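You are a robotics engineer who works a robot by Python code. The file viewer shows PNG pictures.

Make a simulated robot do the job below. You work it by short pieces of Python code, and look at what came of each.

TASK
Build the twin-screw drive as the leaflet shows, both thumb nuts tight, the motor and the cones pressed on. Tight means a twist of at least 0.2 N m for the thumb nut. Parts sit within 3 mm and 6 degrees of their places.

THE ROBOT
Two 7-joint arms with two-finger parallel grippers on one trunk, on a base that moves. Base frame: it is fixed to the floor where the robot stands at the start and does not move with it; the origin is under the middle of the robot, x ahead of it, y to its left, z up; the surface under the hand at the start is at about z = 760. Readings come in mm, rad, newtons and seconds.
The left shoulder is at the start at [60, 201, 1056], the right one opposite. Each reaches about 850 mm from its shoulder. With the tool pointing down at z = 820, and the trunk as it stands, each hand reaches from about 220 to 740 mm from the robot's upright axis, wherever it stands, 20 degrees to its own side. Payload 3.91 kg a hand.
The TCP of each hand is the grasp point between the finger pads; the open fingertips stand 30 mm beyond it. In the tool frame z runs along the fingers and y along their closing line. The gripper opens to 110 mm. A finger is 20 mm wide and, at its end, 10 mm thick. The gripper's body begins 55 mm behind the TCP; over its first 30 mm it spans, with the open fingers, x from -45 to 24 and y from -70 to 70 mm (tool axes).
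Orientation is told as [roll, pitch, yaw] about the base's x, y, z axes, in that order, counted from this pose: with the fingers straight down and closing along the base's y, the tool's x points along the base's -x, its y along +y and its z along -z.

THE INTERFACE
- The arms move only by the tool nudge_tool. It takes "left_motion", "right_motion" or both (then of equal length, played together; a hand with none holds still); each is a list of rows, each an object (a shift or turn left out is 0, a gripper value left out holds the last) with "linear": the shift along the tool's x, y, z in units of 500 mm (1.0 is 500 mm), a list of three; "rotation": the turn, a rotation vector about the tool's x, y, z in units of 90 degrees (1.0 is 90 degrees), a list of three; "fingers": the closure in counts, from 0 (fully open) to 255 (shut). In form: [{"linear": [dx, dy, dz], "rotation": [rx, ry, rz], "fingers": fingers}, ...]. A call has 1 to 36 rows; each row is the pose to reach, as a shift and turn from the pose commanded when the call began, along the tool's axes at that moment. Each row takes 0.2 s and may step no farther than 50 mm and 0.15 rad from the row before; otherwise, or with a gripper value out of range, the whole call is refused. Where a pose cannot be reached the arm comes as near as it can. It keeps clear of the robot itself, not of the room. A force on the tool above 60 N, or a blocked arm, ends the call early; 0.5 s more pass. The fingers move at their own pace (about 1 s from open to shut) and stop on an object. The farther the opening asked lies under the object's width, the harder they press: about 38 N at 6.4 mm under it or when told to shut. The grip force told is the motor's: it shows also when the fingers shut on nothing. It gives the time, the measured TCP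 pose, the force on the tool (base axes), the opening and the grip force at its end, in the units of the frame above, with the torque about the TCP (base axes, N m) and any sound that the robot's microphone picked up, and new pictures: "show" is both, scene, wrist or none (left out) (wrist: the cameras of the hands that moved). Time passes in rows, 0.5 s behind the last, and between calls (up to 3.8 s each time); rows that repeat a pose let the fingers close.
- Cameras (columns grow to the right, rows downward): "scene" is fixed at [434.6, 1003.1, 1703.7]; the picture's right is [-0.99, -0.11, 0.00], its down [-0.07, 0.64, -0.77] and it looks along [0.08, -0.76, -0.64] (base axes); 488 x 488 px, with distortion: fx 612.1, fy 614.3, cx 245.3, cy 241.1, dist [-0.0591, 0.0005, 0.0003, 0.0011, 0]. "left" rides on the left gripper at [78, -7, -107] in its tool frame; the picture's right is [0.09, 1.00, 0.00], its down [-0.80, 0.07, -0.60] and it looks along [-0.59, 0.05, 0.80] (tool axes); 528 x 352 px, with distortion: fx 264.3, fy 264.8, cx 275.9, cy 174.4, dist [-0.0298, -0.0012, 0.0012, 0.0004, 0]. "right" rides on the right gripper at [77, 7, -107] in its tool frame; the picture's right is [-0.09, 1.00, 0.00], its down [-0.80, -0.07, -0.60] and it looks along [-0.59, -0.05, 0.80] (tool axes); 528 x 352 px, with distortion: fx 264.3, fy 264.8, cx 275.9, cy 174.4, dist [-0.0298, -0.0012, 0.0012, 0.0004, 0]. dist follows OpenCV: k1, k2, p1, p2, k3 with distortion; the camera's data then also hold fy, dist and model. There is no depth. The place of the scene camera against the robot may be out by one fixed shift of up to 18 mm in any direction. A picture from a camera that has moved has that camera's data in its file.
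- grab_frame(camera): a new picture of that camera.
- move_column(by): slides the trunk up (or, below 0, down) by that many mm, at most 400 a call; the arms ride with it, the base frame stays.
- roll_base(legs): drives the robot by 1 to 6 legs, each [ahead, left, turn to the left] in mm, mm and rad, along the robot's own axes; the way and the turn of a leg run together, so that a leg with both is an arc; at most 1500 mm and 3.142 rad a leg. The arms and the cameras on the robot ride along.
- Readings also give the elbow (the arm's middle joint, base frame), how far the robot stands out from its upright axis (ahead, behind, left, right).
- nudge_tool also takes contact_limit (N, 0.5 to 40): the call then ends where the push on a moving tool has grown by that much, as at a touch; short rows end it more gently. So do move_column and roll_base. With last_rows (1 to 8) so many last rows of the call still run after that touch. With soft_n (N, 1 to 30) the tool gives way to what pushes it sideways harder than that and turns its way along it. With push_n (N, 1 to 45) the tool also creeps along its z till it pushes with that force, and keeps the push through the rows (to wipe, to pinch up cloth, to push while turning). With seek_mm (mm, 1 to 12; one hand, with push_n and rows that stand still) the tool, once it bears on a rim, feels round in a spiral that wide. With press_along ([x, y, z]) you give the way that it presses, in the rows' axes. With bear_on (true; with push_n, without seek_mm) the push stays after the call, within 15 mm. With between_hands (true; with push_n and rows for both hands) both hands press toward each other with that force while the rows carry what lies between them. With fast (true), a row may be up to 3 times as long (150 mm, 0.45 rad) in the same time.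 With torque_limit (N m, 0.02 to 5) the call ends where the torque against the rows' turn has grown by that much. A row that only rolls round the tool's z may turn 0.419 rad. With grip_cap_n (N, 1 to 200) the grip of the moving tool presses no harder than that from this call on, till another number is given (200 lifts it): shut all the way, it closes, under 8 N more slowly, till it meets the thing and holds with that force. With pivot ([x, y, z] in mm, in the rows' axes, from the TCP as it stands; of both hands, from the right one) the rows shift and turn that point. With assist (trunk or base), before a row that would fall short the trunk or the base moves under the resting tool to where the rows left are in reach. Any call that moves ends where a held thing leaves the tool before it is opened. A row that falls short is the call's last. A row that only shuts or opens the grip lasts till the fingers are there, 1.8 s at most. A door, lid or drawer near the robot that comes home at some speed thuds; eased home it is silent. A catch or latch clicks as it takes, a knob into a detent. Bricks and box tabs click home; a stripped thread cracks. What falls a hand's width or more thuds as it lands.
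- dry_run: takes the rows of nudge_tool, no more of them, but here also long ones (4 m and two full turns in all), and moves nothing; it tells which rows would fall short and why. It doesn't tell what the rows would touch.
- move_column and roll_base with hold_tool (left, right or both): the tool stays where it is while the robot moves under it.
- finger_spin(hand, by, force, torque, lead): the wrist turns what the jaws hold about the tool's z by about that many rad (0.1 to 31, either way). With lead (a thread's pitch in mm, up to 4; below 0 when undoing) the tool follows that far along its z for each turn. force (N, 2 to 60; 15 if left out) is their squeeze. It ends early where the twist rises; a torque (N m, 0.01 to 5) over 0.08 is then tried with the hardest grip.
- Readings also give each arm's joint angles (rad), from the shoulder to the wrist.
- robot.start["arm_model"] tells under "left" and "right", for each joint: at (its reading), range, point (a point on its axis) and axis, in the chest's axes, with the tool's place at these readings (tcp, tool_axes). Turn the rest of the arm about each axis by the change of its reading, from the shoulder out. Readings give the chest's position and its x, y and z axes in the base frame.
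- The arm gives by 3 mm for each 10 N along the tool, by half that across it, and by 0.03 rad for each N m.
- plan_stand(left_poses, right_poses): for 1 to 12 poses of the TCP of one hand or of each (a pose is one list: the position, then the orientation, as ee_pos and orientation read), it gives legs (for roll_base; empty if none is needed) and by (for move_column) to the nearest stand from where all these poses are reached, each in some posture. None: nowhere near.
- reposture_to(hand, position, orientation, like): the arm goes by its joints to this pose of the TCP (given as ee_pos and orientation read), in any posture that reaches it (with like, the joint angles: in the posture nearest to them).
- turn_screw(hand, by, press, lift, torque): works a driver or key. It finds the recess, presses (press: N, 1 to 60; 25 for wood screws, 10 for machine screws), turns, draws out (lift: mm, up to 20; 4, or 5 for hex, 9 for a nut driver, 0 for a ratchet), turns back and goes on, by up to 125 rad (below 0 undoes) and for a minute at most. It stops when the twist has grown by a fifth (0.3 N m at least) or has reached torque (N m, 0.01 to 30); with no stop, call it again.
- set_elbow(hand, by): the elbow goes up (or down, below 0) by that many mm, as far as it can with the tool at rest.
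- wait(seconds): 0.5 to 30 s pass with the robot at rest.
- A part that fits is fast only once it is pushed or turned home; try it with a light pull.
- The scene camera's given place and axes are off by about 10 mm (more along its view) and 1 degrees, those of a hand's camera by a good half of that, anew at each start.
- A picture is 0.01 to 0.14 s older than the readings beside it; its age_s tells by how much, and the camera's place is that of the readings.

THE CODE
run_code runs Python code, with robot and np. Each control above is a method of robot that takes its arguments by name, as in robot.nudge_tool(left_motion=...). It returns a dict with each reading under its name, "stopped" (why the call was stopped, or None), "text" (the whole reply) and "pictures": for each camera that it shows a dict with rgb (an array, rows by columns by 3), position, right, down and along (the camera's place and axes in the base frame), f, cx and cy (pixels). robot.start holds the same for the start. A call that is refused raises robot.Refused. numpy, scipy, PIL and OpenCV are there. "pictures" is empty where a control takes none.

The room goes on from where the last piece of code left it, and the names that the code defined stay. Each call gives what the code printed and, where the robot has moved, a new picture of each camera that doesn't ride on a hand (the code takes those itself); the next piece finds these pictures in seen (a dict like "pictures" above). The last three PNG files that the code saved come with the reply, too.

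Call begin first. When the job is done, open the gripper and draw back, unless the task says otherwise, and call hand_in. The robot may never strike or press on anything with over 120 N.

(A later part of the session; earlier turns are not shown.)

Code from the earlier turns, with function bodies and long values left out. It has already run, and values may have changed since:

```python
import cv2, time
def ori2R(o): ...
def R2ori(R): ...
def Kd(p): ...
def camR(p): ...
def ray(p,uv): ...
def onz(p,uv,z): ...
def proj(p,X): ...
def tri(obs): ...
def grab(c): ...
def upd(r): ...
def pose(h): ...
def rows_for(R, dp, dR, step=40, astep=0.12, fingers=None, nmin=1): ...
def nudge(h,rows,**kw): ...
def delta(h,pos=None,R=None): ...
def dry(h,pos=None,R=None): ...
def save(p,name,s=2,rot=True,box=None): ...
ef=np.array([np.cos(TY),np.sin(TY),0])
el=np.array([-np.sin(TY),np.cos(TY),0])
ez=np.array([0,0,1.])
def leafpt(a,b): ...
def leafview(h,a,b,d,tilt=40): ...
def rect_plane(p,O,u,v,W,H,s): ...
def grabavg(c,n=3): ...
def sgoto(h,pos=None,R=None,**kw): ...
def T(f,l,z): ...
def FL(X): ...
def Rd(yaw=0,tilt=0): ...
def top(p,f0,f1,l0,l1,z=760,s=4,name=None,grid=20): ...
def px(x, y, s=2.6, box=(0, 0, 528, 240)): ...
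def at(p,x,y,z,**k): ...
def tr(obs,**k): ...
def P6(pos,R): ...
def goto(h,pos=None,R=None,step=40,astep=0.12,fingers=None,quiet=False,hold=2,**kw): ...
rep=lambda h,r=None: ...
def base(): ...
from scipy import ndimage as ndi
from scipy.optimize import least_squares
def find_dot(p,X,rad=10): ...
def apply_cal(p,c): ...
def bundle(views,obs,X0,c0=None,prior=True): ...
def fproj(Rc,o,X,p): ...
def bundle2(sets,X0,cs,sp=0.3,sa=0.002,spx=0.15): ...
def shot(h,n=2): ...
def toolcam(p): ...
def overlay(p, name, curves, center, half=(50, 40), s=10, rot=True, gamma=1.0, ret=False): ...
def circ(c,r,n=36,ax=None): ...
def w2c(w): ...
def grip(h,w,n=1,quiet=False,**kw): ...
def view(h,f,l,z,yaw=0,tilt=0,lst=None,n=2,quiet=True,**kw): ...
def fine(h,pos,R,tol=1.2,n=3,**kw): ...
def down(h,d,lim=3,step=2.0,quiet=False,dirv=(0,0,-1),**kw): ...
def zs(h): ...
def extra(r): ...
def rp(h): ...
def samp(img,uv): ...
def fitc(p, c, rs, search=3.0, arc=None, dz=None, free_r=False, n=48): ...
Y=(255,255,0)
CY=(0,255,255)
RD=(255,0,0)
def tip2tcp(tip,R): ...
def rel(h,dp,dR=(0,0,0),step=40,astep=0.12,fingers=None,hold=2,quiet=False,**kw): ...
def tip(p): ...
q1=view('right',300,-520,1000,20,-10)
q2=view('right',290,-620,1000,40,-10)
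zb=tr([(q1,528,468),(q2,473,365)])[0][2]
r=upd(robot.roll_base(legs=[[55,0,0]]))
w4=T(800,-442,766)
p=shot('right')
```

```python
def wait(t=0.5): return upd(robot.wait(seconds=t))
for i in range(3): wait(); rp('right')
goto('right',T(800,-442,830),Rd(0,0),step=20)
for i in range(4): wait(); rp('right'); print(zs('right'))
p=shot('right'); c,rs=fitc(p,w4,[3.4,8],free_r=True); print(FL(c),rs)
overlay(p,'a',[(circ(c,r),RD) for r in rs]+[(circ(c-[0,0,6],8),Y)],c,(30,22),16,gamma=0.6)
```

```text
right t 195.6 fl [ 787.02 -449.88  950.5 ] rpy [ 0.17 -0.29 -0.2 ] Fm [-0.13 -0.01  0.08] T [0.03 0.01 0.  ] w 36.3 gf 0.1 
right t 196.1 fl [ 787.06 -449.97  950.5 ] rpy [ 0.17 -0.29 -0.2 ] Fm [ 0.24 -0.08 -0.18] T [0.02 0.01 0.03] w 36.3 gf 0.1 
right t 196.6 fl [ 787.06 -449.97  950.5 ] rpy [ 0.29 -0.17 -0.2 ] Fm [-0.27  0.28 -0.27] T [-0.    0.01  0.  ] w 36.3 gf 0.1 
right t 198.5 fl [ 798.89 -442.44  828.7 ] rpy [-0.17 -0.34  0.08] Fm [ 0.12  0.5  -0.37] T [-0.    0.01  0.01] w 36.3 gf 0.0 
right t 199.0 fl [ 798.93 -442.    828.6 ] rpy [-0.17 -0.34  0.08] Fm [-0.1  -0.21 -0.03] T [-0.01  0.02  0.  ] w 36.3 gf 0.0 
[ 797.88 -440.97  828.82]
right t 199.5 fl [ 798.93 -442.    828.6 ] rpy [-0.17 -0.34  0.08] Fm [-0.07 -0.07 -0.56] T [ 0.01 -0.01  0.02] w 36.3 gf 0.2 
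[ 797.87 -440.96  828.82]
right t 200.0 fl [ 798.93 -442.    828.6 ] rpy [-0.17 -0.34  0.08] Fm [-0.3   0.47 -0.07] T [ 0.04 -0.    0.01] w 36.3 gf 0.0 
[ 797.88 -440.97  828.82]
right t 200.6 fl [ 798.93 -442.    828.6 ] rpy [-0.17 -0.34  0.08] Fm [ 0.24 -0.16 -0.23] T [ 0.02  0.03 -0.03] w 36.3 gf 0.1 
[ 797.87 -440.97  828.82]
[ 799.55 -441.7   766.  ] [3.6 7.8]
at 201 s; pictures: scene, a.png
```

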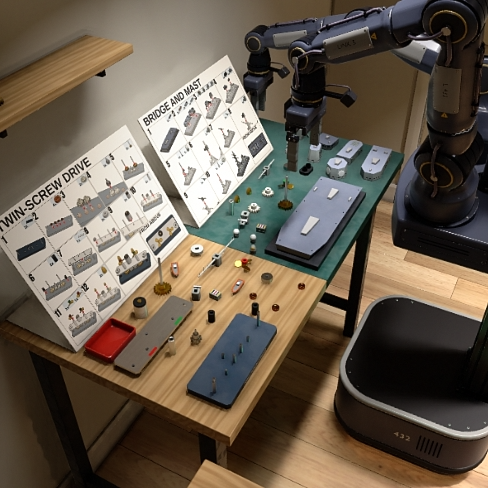

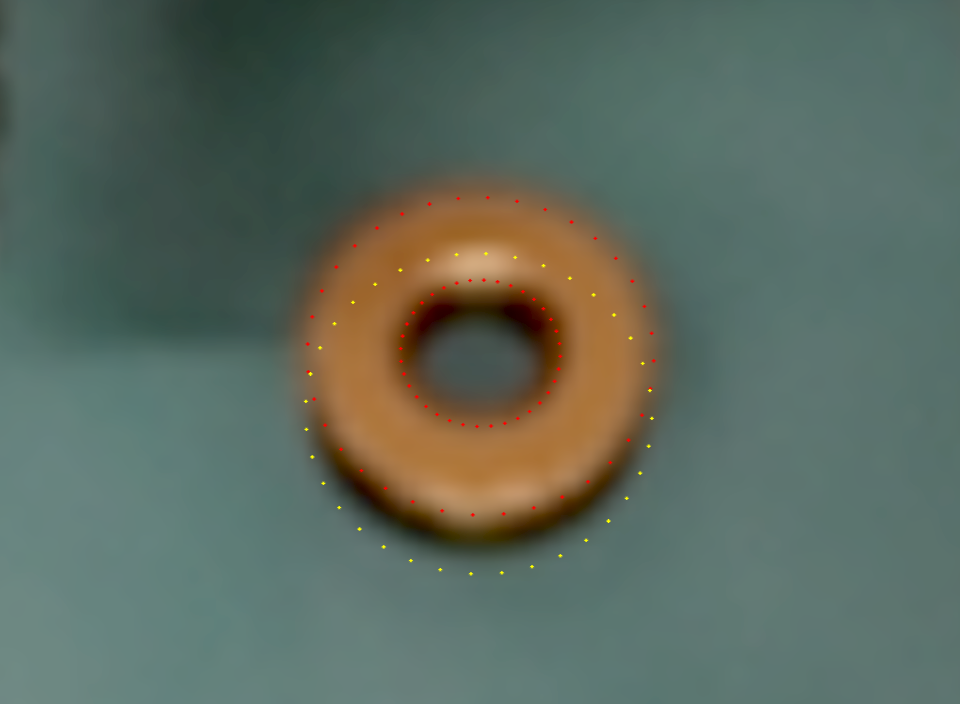

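```python
w4=c.copy()
dp=np.array([c[0],c[1],768])-tip(p); rel('right',dp,step=5,quiet=True)
p=shot('right'); c,rs=fitc(p,w4-[0,0,1],[3.6,8],free_r=True); print(FL(c),rs,FL(tip(p)))
overlay(p,'a',[(circ(c,r),RD) for r in rs]+[(circ(c-[0,0,5],8),Y)],c,(30,22),16,gamma=0.6)
dp=np.array([c[0],c[1],0])-tip(p)*[1,1,0]; print(dp)
rel('right',dp+[0,0,-2],quiet=True)
r=down('right',12,2.5,1.0)
rel('right',[0,0,0.6],quiet=True)
grip('right',0,grip_cap_n=15)
p=shot('right'); print(FL(tip(p))); overlay(p,'b',[(np.array([tip(p)]),RD)],tip(p),(40,30),12,gamma=0.6);
```

```text
[ 800.83 -442.31  765.  ] [3.55 7.9 ] [ 800.76 -441.68  768.47]
[-0.18 -0.61  0.  ]
right t 205.4 fl [ 801.15 -441.09  790.6 ] rpy [-0.17 -0.23  0.08] F [-0.77  0.55 -0.6 ] T [-0.   -0.02  0.03] w 35.8 gf 0.0 stopped in row 9 (right hand): the force on the tool changed by as much as was asked; the commanded pose now lies on the row's line, as far along as the tool got
right t 207.9 fl [ 801.76 -443.11  791.6 ] rpy [-0.29  0.    0.26] Fm [0.11 0.2  0.13] T [0.03 0.   0.01] w 15.1 gf 14.1 
[ 801.54 -442.28  760.43]
at 208 s; pictures: scene, a.png, b.png
```

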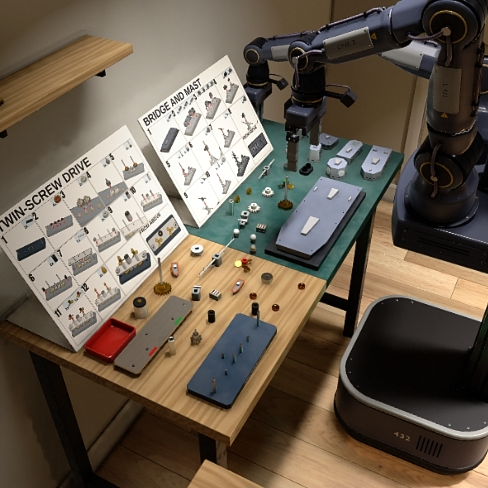

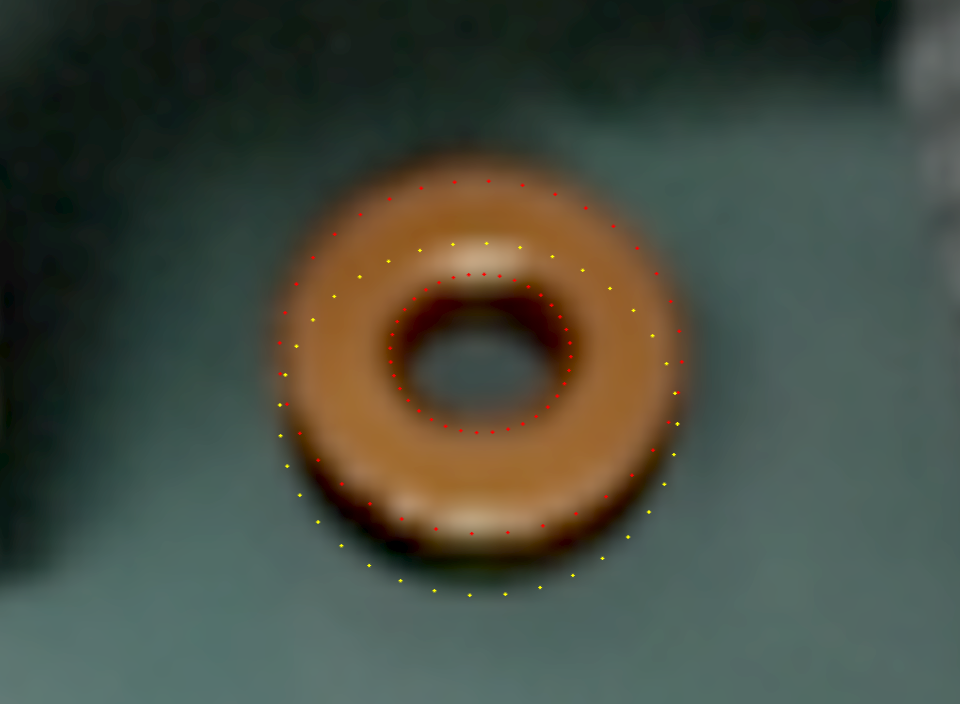

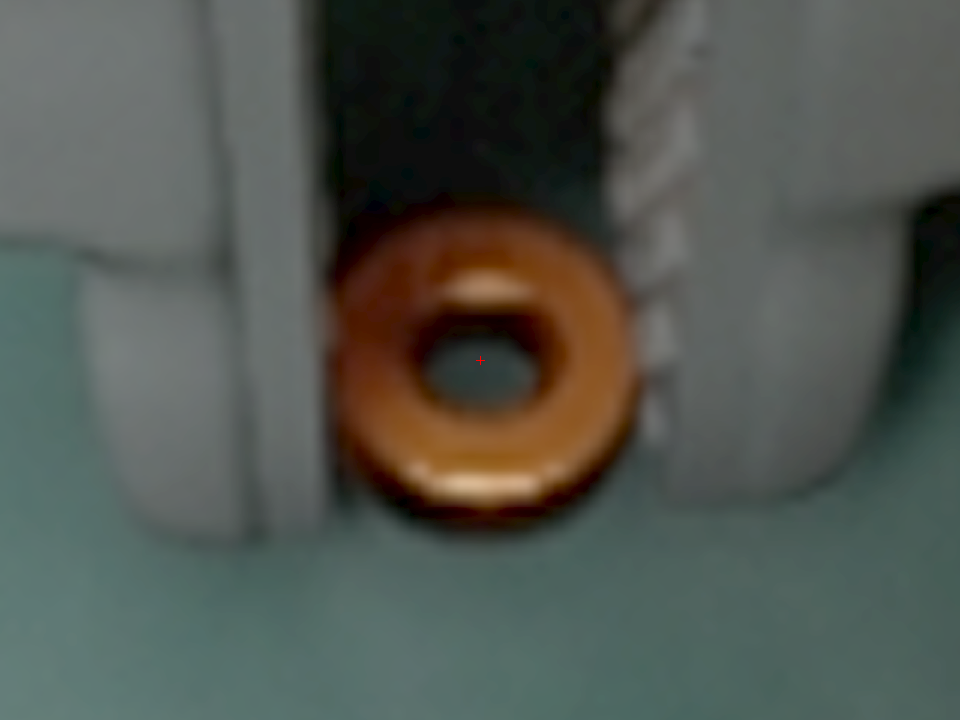

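```python
rel('right',[0,0,30],step=8,hold=0,quiet=True)
goto('right',T(780,-450,930),Rd(0,0),step=25,quiet=True,hold=0)
goto('right',T(745,-450,985),Rd(0,0),step=25,quiet=True,hold=0)
goto('right',T(500,-400,1010),Rd(0,0))
r=upd(robot.roll_base(legs=[[-50,0,-0.015],[0,447,0]])); print(extra(r)); base(); rp('right'); rp('left')
p=shot('right'); overlay(p,'b',[(np.array([tip(p)]),RD)],tip(p),(40,30),12,gamma=0.6);
```

```text
SHORT [-2.65  1.56 -3.1 ] 
right t 213.8 fl [ 496.04 -395.06 1010.8 ] rpy [-0.17  0.   -0.43] Fm [-0.57  0.19 -0.16] T [ 0.    0.   -0.03] w 15.1 gf 14.0 
SHORT [-1.8   6.07  0.8 ] 

base [ 51.35 218.5    0.  ] 0.3130122260025518 trunk [-500.0, 90.0] [446.0, 287.0, 380.0, 342.0]
right t 217.3 fl [ 446.9    45.86 1011.3 ] rpy [-0.17  0.   -0.6 ] F [1.06 0.32 0.5 ] T [ 0.   -0.01 -0.06] w 15.1 gf 13.9 
left t 217.3 fl [ 404.66  463.78 1021.5 ] rpy [-0.17  0.   -0.15] F [-0.73  1.    0.4 ] T [0.01 0.01 0.03] w 109.6 gf 0.1
at 217 s; pictures: scene, b.png
```

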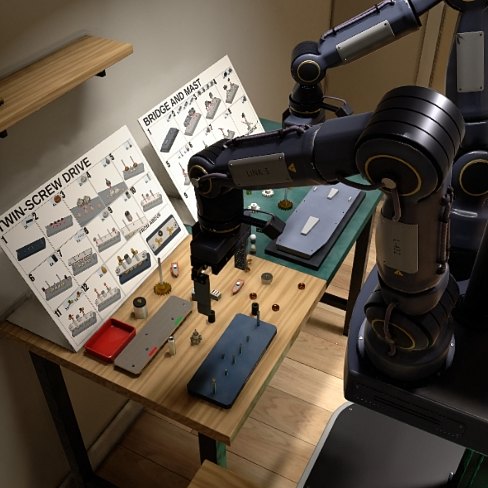

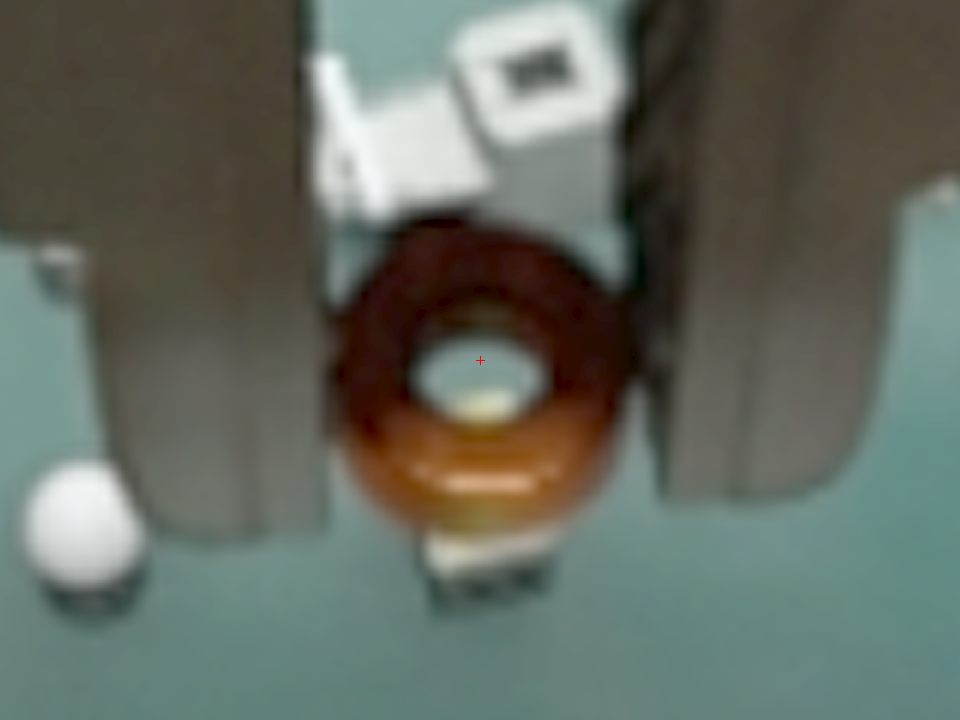

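```python
BV=[]
view('left',405,425,870,0,0,BV,3)
view('left',405,425,870,0,20,BV,3)
view('left',420,425,870,0,-20,BV,3)
for i,p in enumerate(BV): overlay(p,'abc'[i],[],T(408,424,785),(170,70),4.2,gamma=0.7)
```

```text
SHORT [0.64 3.83 2.2 ]
at 222 s; pictures: scene, a.png, b.png, c.png
```

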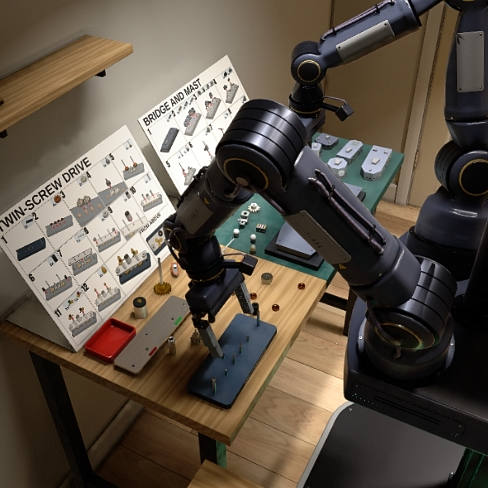

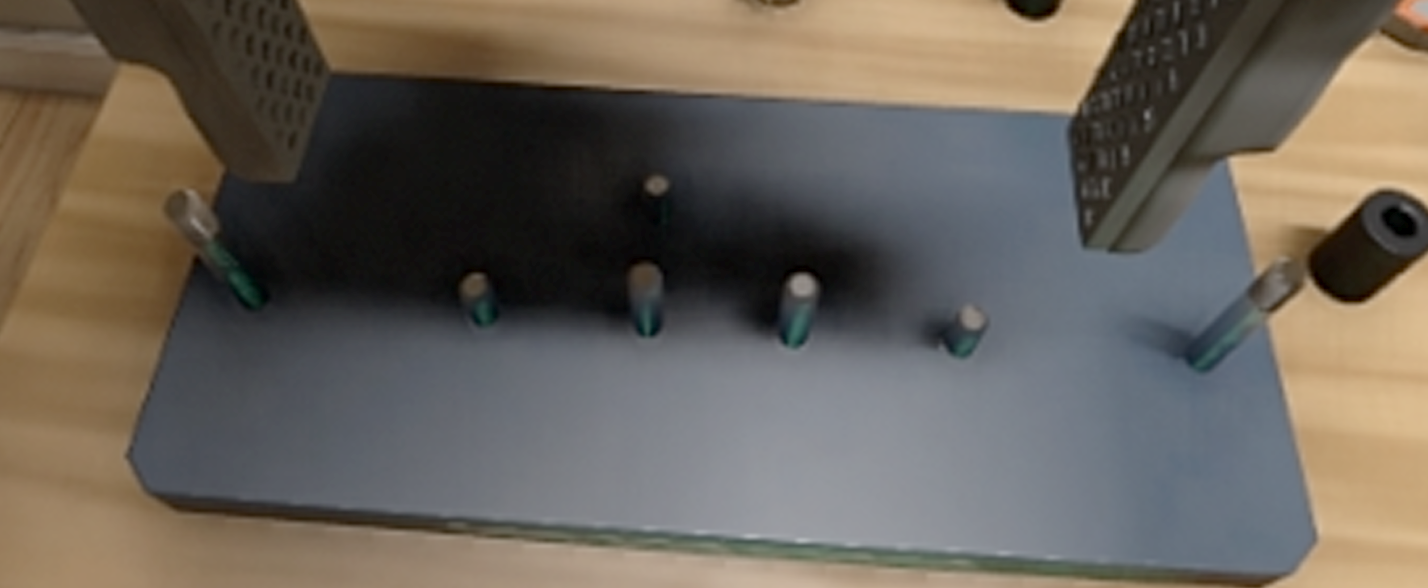

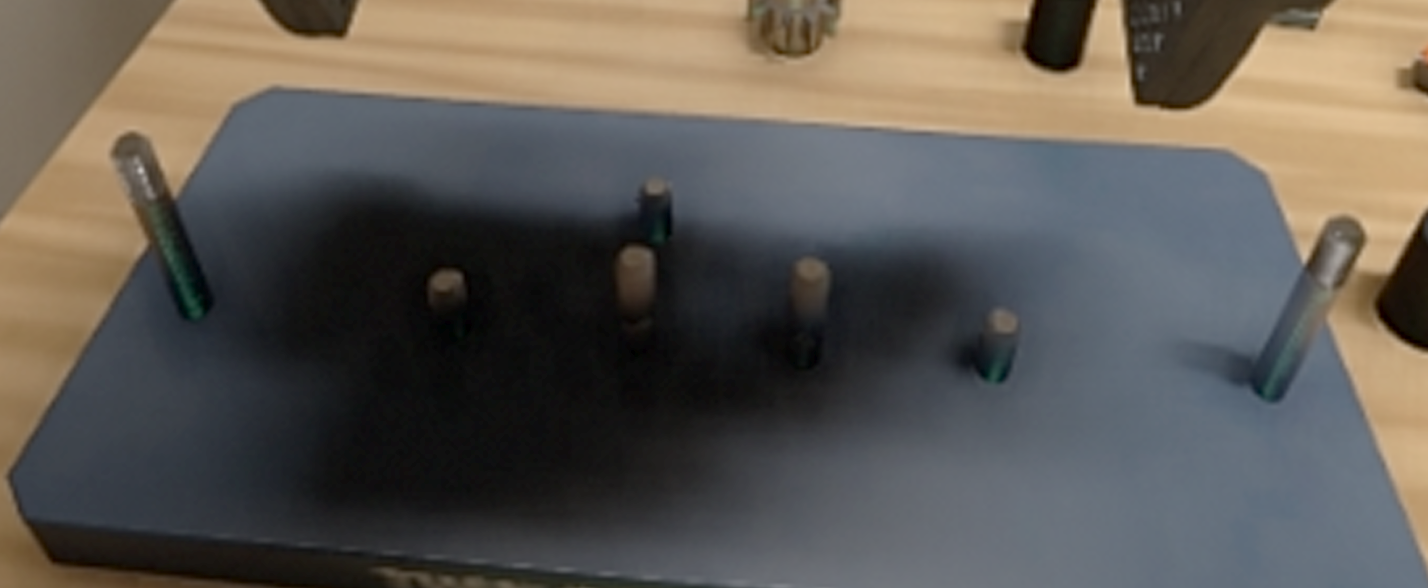

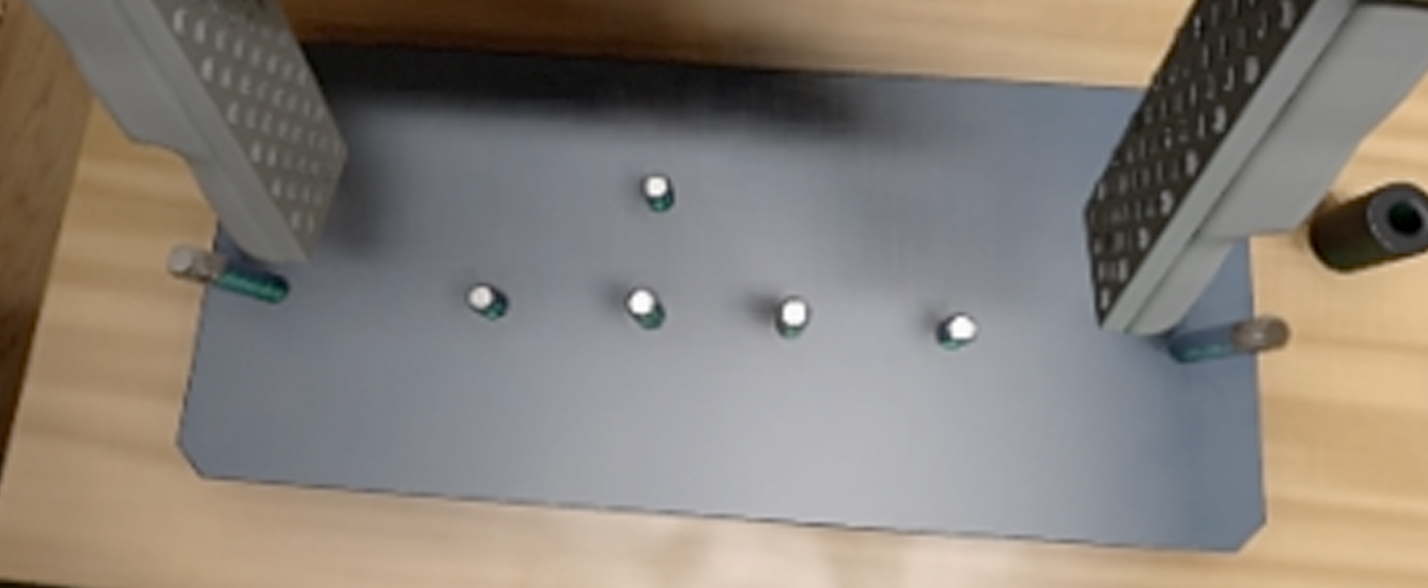

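```python
def opx(p,center,half,s,xy):
    c=proj(p,center) if len(center)==3 else np.array(center,float)
    W,H=int(2*half[0]*s),int(2*half[1]*s); return c-(np.array(xy,float)-[W/2,H/2])/s
pk={'sL':[(180,204),(130,145),(181,262)],'gL':[(474,283),(447,276),(481,297)],'iL':[(645,274),(636,253),(642,302)],'iR':[(802,286),(810,267),(793,313)],'gR':[(971,317),(1002,319),(960,327)],'sR':[(1288,270),(1347,227),(1273,331)],'pin':[(656,185),(654,187),(656,186)],
'c1':[(127,455),(9,477),(177,441)],'c2':[(145,491),(21,519),(200,476)],'c3':[(1318,538),None,(1265,521)],'c4':[(1294,573),None,(1238,551)],'c5':[None,(1231,150),None]}
for k,v in pk.items():
    ob=[(p,opx(p,T(408,424,785),(170,70),4.2,u)) for p,u in zip(BV,v) if u]
    if len(ob)>1: X,e=tri(ob); print(k,FL(X),np.abs(e).max())
for u in [(1231,150),(1270,174),(275,88),(232,106),(9,477),(21,519)]: print(FL(onz(BV[1],opx(BV[1],T(408,424,785),(170,70),4.2,u),772)))
```

```text
sL [402.01 514.41 815.35] 0.7
gL [403.28 468.02 789.68] 0.9
iL [404.05 436.25 799.4 ] 0.7
iR [404.42 408.79 799.56] 0.5
gR [405.54 377.18 789.53] 0.5
sR [406.38 331.73 817.11] 0.6
pin [428.07 437.23 787.17] 0.7
c1 [370.41 529.33 773.22] 0.9
c2 [364.35 522.97 774.19] 1.0
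c3 [375.16 317.08 779.43] 0.3
c4 [369.35 321.93 778.48] 0.2
[464.32 320.57 772.  ]
[458.4  314.16 772.  ]
[457.54 525.74 772.  ]
[451.17 532.44 772.  ]
[370.57 529.78 772.  ]
[364.82 524.04 772.  ]
at 222 s; pictures: none, as the robot has not moved
```

```python
def Bx(b,u,v,w=0):  # b: [f,l,z,yaw]; u to the left, v ahead, w up
    cs,sn=np.cos(b[3]),np.sin(b[3]); u,v,w=np.broadcast_arrays(*[np.asarray(x,float) for x in (u,v,w)])
    f=b[0]+v*cs-u*sn; l=b[1]+v*sn+u*cs
    return f[...,None]*ef+l[...,None]*el+(b[2]+w)[...,None]*ez
def fingermask(p,held=None):
    q=toolcam(p); m=np.zeros(p['rgb'].shape[:2],'u1'); w=p['width']/2
    for s in (1,-1):
        for (y0,y1,z0,z1) in ((w-1,w+11.5,31,5),(w-1,w+17,14,-15),(w-1,w+22,-5,-55)):
            pts=np.array([[x,s*y,z] for x in (-11.5,11.5) for y in (y0,y1) for z in (z0,z1)])
            cv2.fillConvexPoly(m,cv2.convexHull(np.round(proj(q,pts)).astype('i4')),1)
    pts=np.array([[x,y,z] for x in (-20,20) for y in (-72,72) for z in (-50,-70)])
    cv2.fillConvexPoly(m,cv2.convexHull(np.round(proj(q,pts)).astype('i4')),1)
    m[225:]=1
    if held is not None: cv2.fillConvexPoly(m,cv2.convexHull(np.round(proj(q,held)).astype('i4')),1)
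    m[:4]=1; m[:,:4]=1; m[:,-4:]=1
    return cv2.dilate(m,np.ones((3,3),'u1'))
def seg(a,b,ds=2.0):
    n=max(2,int(np.linalg.norm(b-a)/ds)); t=(np.arange(n)+.5)/n
    return a+np.outer(t,b-a),np.tile((b-a)/np.linalg.norm(b-a),(n,1))
def segn(a,b,n):
    t=(np.arange(n)+.5)/n
    return a+np.outer(t,b-a),np.tile((b-a)/np.linalg.norm(b-a),(n,1))
def cylsil(o,c,r,z0,z1,n=6,ax=ez):
    d=c-o; d=d-(d@ax)*ax; D=np.linalg.norm(d); d/=D; s=np.cross(ax,d); k=min(r/D,0.9)
    return [segn(c+r*(sg*s*np.sqrt(1-k*k)-d*k)+ax*z0,c+r*(sg*s*np.sqrt(1-k*k)-d*k)+ax*z1,n) for sg in (1,-1)]
def arc(o,c,r,a0=-180,a1=180,n=16):
    d=c-o; th=np.arctan2(d[1],d[0])+np.radians(a0+(a1-a0)*(np.arange(n)+.5)/n)  # 0: far side
    return c+r*np.stack([np.cos(th),np.sin(th),0*th],1),np.stack([-np.sin(th),np.cos(th),0*th],1)
def cat(L): return np.concatenate([a for a,b in L]),np.concatenate([b for a,b in L])
def prep(p):
    if 'g' not in p: p['g']=ndi.gaussian_filter(p['rgb'].astype(float),(0.6,0.6,0))
    return p['g']
def edges(p,P,Tn,rng,mask=None,thr=2.5):
    Rc=camR(p); o=p['position']; uv=fproj(Rc,o,P,p); t=fproj(Rc,o,P+Tn*0.2,p)-uv; t/=np.linalg.norm(t,axis=1,keepdims=True); n=np.stack([-t[:,1],t[:,0]],1)
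    s=np.arange(-rng-0.5,rng+0.51,0.25); img=prep(p)
    A=sum(samp(img,uv[:,None]+s[None,:,None]*n[:,None]+k*t[:,None]) for k in (-0.7,0,0.7))/3
    G=np.linalg.norm(A[:,4:]-A[:,:-4],axis=-1)/np.sqrt(3); ss=s[2:-2]
    W=G*np.exp(-0.5*(ss/(rng*0.9))**2)
    pk=np.zeros_like(G,bool); pk[:,1:-1]=(G[:,1:-1]>=G[:,2:])&(G[:,1:-1]>G[:,:-2])
    i=np.clip((W*pk).argmax(1),1,len(ss)-2); r=np.arange(len(P)); g=G[r,i]
    ok=pk[r,i]&(g>thr)
    wgt=np.clip(G-0.7*g[:,None],0,None)*(np.abs(ss[None]-ss[i][:,None])<=0.76); d=(wgt*ss).sum(1)/(wgt.sum(1)+1e-9)
    H,Wd=img.shape[:2]; ok&=(uv[:,0]>3)&(uv[:,0]<Wd-4)&(uv[:,1]>3)&(uv[:,1]<H-4)
    if mask is not None:
        ii=np.clip(np.round(uv).astype(int),0,[Wd-1,H-1]); ok&=mask[ii[:,1],ii[:,0]]==0
    return uv+d[:,None]*n,n,ok,np.minimum(g/10,1)**0.5
def track(views,model,x0,sig,rngs=(4,2.5,1.5,1.2),verbose=False):
    # views: list of (p,mask); model(x,k,o)->points,tangents ; sig: prior sd per parameter
    x0=np.array(x0,float); x=x0.copy(); sig=np.array(sig,float); RC=[camR(p) for p,m in views]
    for rng in rngs:
        E=[edges(p,*model(x,k,p['position']),rng,m) for k,(p,m) in enumerate(views)]
        def res(y):
            xx=x0+y*sig
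            return np.concatenate([(((fproj(RC[k],p['position'],model(xx,k,p['position'])[0],p)-e[0])*e[1]).sum(1)*e[3])[e[2]]/0.35 for k,((p,m),e) in enumerate(zip(views,E))]+[y])
        s=least_squares(res,(x-x0)/sig,loss='cauchy',f_scale=max(1,rng/1.5),max_nfev=15); x=x0+s.x*sig
    r=s.fun[:-len(x)]*0.35; sd=np.sqrt(np.diag(np.linalg.pinv(s.jac.T@s.jac)))*sig
    info=dict(n=len(r),inl=int((np.abs(r)<0.4).sum()),mad=float(np.median(np.abs(r))),sd=sd)
    if verbose: print(info)
    return x,info
PINS={'sL':(92,0),'gL':(46,0),'iL':(14,0),'iR':(-14,0),'gR':(-46,0),'sR':(-92,0),'pin':(14,24)}
BD=dict(U=108.5,v0=-37.,v1=57.,ch=6.,hs=41.,hg=14.,hi=24.,hp=12.,r=3.,rt=2.2,us=92.,ug=46.,ui=14.,vp=24.)
def basemodel(b,o,D=None,pins=None,outline=True,w0=1.5):
    D=D or BD; U,v0,v1,ch=D['U'],D['v0'],D['v1'],D['ch']; L=[]
    if outline:
        V=[(U-ch,v0),(-U+ch,v0),(-U,v0+ch),(-U,v1-ch),(-U+ch,v1),(U-ch,v1),(U,v1-ch),(U,v0+ch)]
        for i,n in enumerate([50,3,25,3,50,3,25,3]): L.append(segn(Bx(b,*V[i]),Bx(b,*V[(i+1)%8]),n))
    PP={'sL':(D['us'],0,D['hs']),'gL':(D['ug'],0,D['hg']),'iL':(D['ui'],0,D['hi']),'iR':(-D['ui'],0,D['hi']),'gR':(-D['ug'],0,D['hg']),'sR':(-D['us'],0,D['hs']),'pin':(D['ui'],D['vp'],D['hp'])}
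    for k in (PP if pins is None else pins):
        u,v,hh=PP[k]; c=Bx(b,u,v)
        L+=cylsil(o,c,D['r'],w0,hh-1.5,10 if hh>30 else 5)
        L.append(arc(o,c+ez*hh,D['rt'],-70,70,5))
        if w0<2: L.append(arc(o,c,D['r'],120,240,4))
    return cat(L)
keys=list(BD); 
def mm(x,k,o):
    D=dict(zip(keys,x[4:4+len(keys)])); d=x[4+len(keys):].reshape(-1,3)[k]
    return basemodel(x[:4]+np.r_[d,0],o,D)
view('left',405,425,870,60,0,BV,3); view('left',405,425,870,-60,0,BV,3); view('left',405,425,900,-90,0,BV,3)
vs=[(p,fingermask(p)) for p in BV]
x0=np.r_[404.3,423,775,np.radians(1.4),[BD[k] for k in keys],np.zeros(3*len(BV))]
sg=np.r_[3,3,3,0.02,np.ones(len(keys))*2,np.ones(3*len(BV))*0.5]
x,info=track(vs,mm,x0,sg,(4,3,2,1.5,1.2)); print(info['n'],info['inl'],info['mad'])
print(x[:3],np.degrees(x[3]),{k:round(v,2) for k,v in zip(keys,x[4:])},x[4+len(keys):].reshape(-1,3))
for n,k in zip('abc',(0,3,4)): overlay(BV[k],n,[(mm(x,k,BV[k]['position'])[0],RD)],T(408,424,785),(150,90),4.6,gamma=0.7)
```

```text
1439 1222 0.1819169024486109
[404.45 422.59 775.56] 1.4766703700528547 {'U': np.float64(106.78), 'v0': np.float64(-38.1), 'v1': np.float64(53.92), 'ch': np.float64(6.1), 'hs': np.float64(40.74), 'hg': np.float64(13.06), 'hi': np.float64(23.05), 'hp': np.float64(11.61), 'r': np.float64(2.94), 'rt': np.float64(1.86), 'us': np.float64(92.06), 'ug': np.float64(45.96), 'ui': np.float64(14.0), 'vp': np.float64(23.92)} [[ 0.78 -0.18  0.05]
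 [ 0.15 -0.15 -0.3 ]
 [-0.34  0.15  0.05]
 [ 0.41  0.15  0.07]
 [-1.08 -0.7  -1.18]
 [-1.17  0.52  0.56]]
at 231 s; pictures: scene, a.png, b.png, c.png
```

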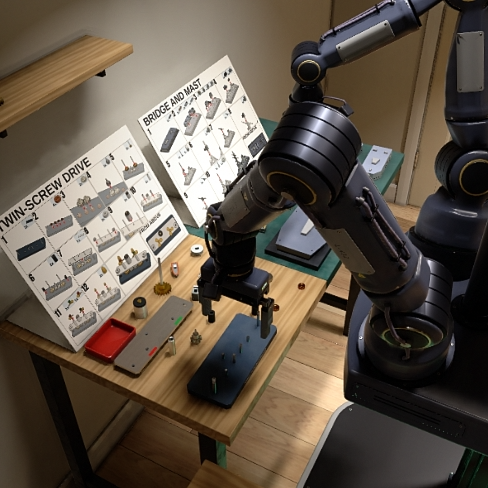

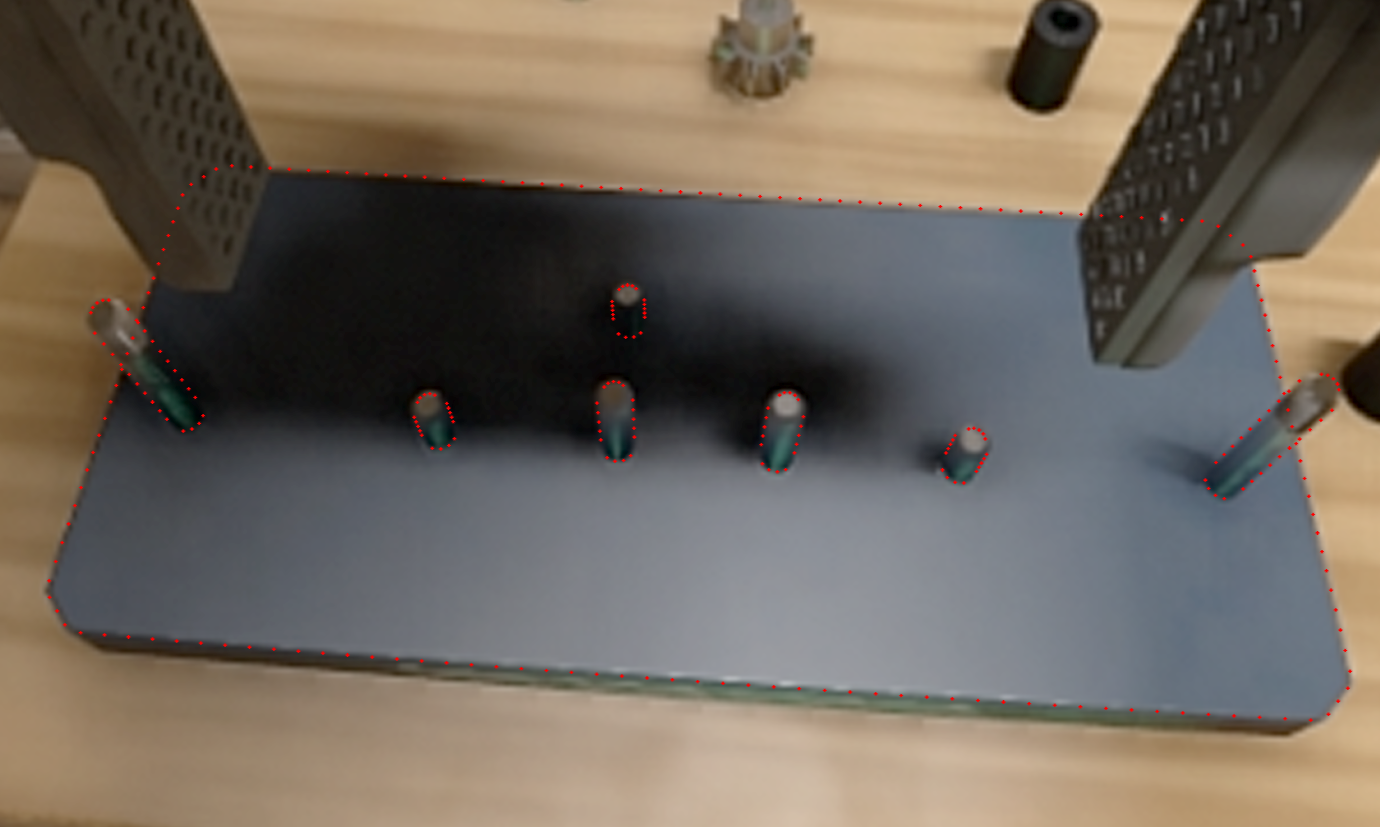

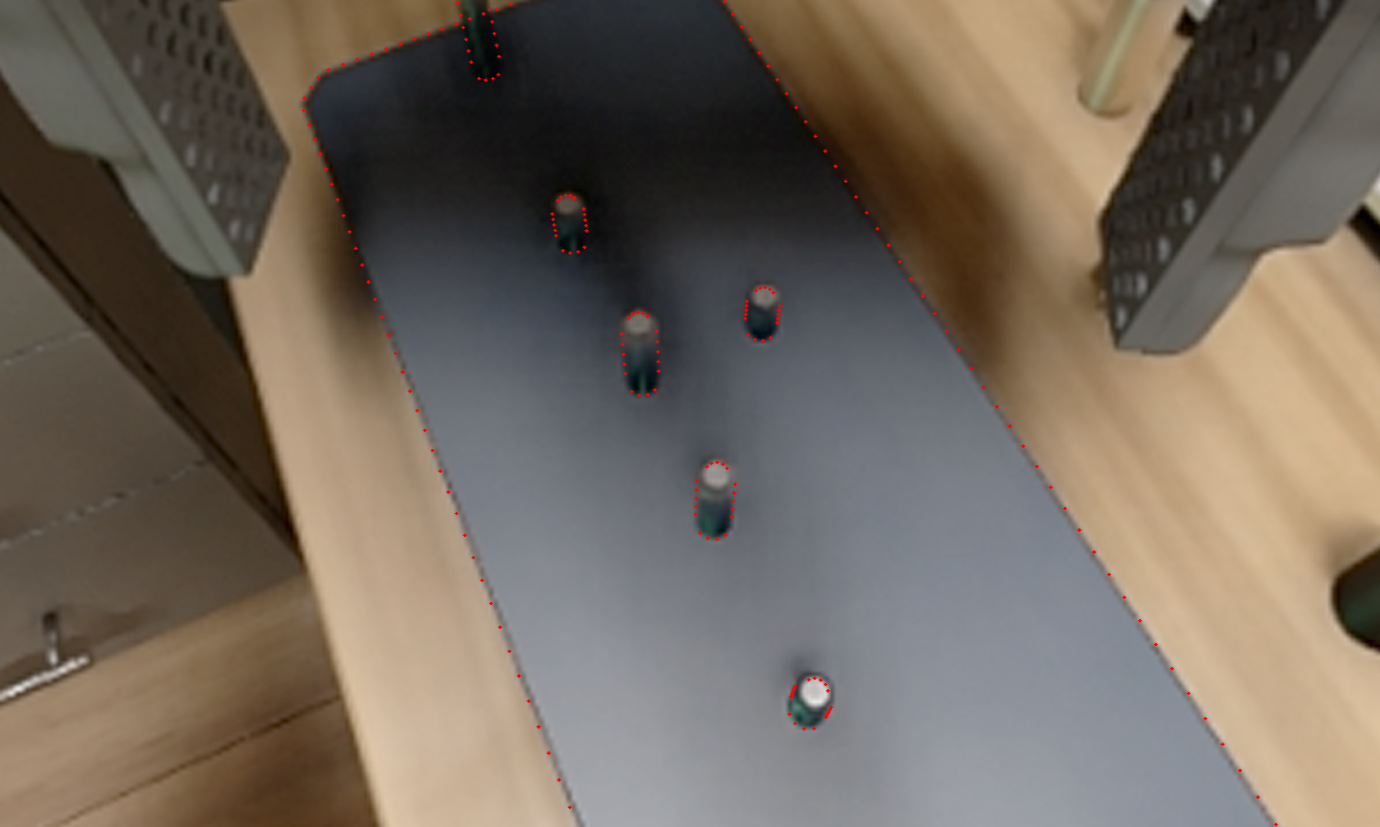

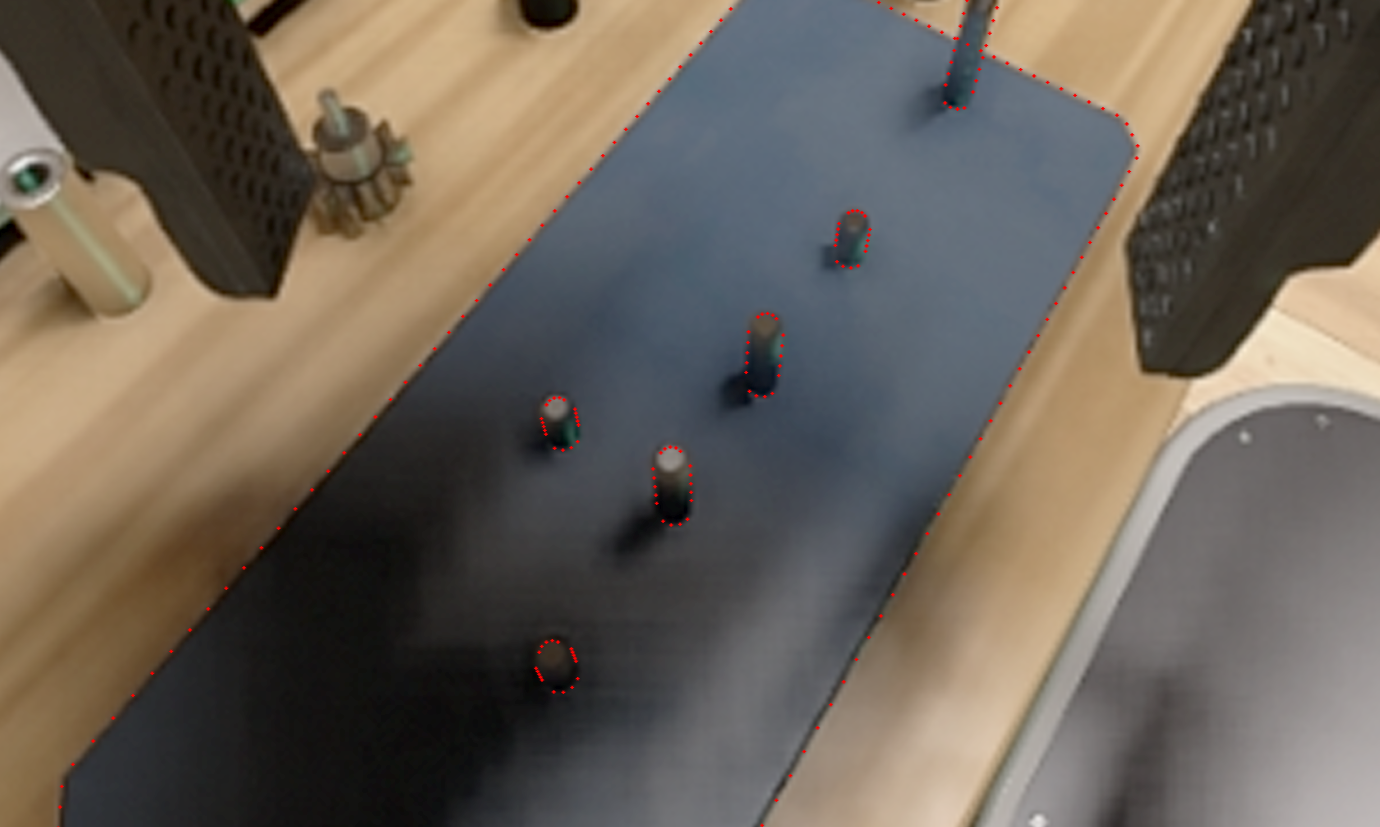

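```python
BD.update(U=106.8,v0=-38.1,v1=53.9,hs=40.8,hg=13.1,hi=23.1,hp=11.7,r=2.95,rt=1.9)
BP=np.array([404.45,422.6,775.6,np.radians(1.48)])
q1=view('left',420,480,1050,0,0)
q2=view('left',400,540,1060,70,0)
save(q1,'a',2.6); save(q2,'b',2.6)
```

```text
at 237 s; pictures: scene, a.png, b.png
```

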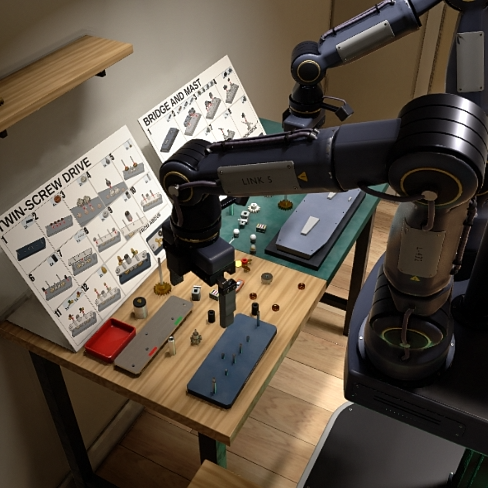

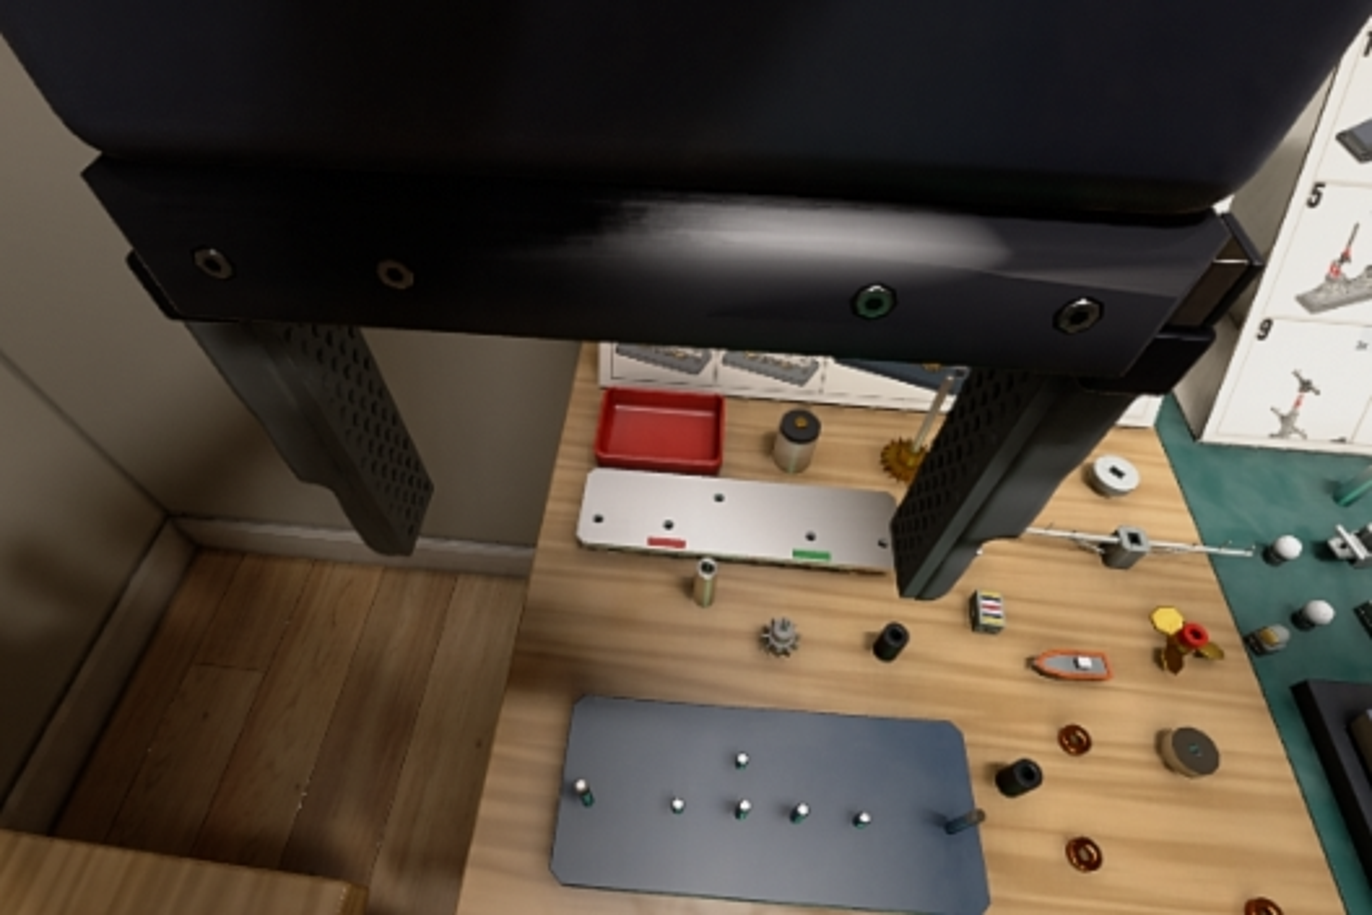

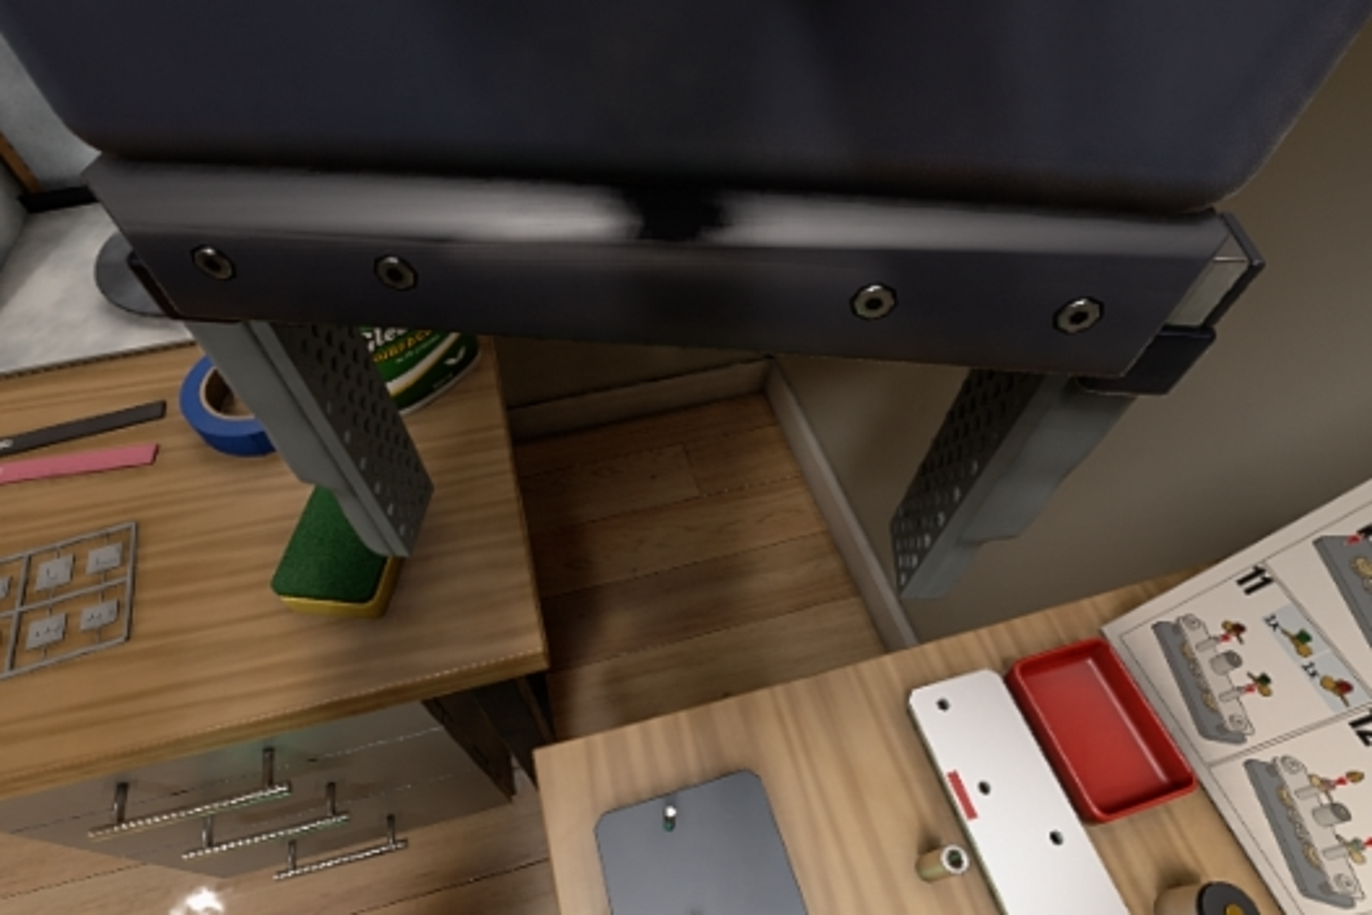

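```python
goto('left',T(480,660,1000),Rd(-30,0),quiet=True)
PINH={'sL':'hs','sR':'hs','gL':'hg','gR':'hg','iL':'hi','iR':'hi','pin':'hp'}
OPT=dict(pins=None,w0=1.5,extra=None)
def heldhull(pt,r,h): return np.r_[circ(pt,r,12),circ(np.array(pt)-[0,0,h],r,12)]
def locbase(p,held=None,sig=(1.5,1.5,0.7,0.004),rngs=(4,2.5,1.5,1.2)):
    def mod(x,k,o):
        P,Tn=basemodel(x,o,None,OPT['pins'],True,OPT['w0'])
        if OPT['extra']:
            P2,T2=OPT['extra'](x,o); P,Tn=np.r_[P,P2],np.r_[Tn,T2]
        return P,Tn
    m=fingermask(p,held)
    x,info=track([(p,m)],mod,BP,sig,rngs); p['base']=x; p['mod']=mod(x,0,p['position'])[0]; p['info']=info
    return x
def err_to(p,pt,uv):
    b=p['base']; tgt=Bx(b,*uv); cur=p['tcp']+p['R']@np.array(pt,float)
    e=tgt-cur; return e   # z: minus the height of the part's foot above the base
def servo(h,pt,uv,w,held=None,tol=0.25,n=6,gain=1.0):
    for i in range(n):
        p=shot(h); b=locbase(p,held); e=err_to(p,pt,uv)+[0,0,w]
        print('  servo',FL(e),'base',b[:3],round(np.degrees(b[3]),2),p['info']['inl'],p['info']['n'],p['info']['sd'][:3])
        if (np.linalg.norm(e[:2])<tol and abs(e[2])<1.0) or i==n-1: break
        if abs(e[2])<0.5: e[2]=0
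        r=rel(h,e*gain,step=6,quiet=True,hold=1,contact_limit=3)
        if r['stopped']: break
    return p
def showb(p,name,uv,w=10,half=(60,42),s=10,more=[],gamma=0.7):
    overlay(p,name,[(p['mod'],RD)]+more,Bx(p['base'],*uv,w),half,s,gamma=gamma)
h='right'
sgoto(h,T(410,300,920),Rd(1.5,0),quiet=True)
fine(h,Bx(BP,-46,0,30+30),Rd(1.5,0),step=20); rp(h)
wpt=np.array([1.5,0,30.6]); held=heldhull(wpt,9,5)
p=shot(h); b=locbase(p,held); print(b,p['info'],FL(err_to(p,wpt,(-46,0))))
showb(p,'a',(0,0),half=(170,80),s=4)
q=toolcam(p); overlay(q,'b',[(circ(wpt,8),Y),(circ(wpt-[0,0,4],8),CY),(circ(wpt,3.3),Y),(circ(wpt-[0,0,4],3.3),CY)],wpt+[5,0,0],(36,30),14,gamma=0.6);
```

```text
SHORT [1.54 1.45 4.2 ] 
SHORT [-1.07 -0.33 -4.5 ] 
right t 246.8 fl [404.67 374.57 836.3 ] rpy [-0.34  0.06  1.52] Fm [0.02 0.17 0.  ] T [-0.05  0.03 -0.01] w 15.2 gf 14.3 
[405.74 422.26 774.91   0.03] {'n': 244, 'inl': 204, 'mad': 0.1940948453975163, 'sd': array([0.05, 0.04, 0.06, 0.  ])} [  2.12   1.1  -30.11]
at 247 s; pictures: scene, a.png, b.png
```

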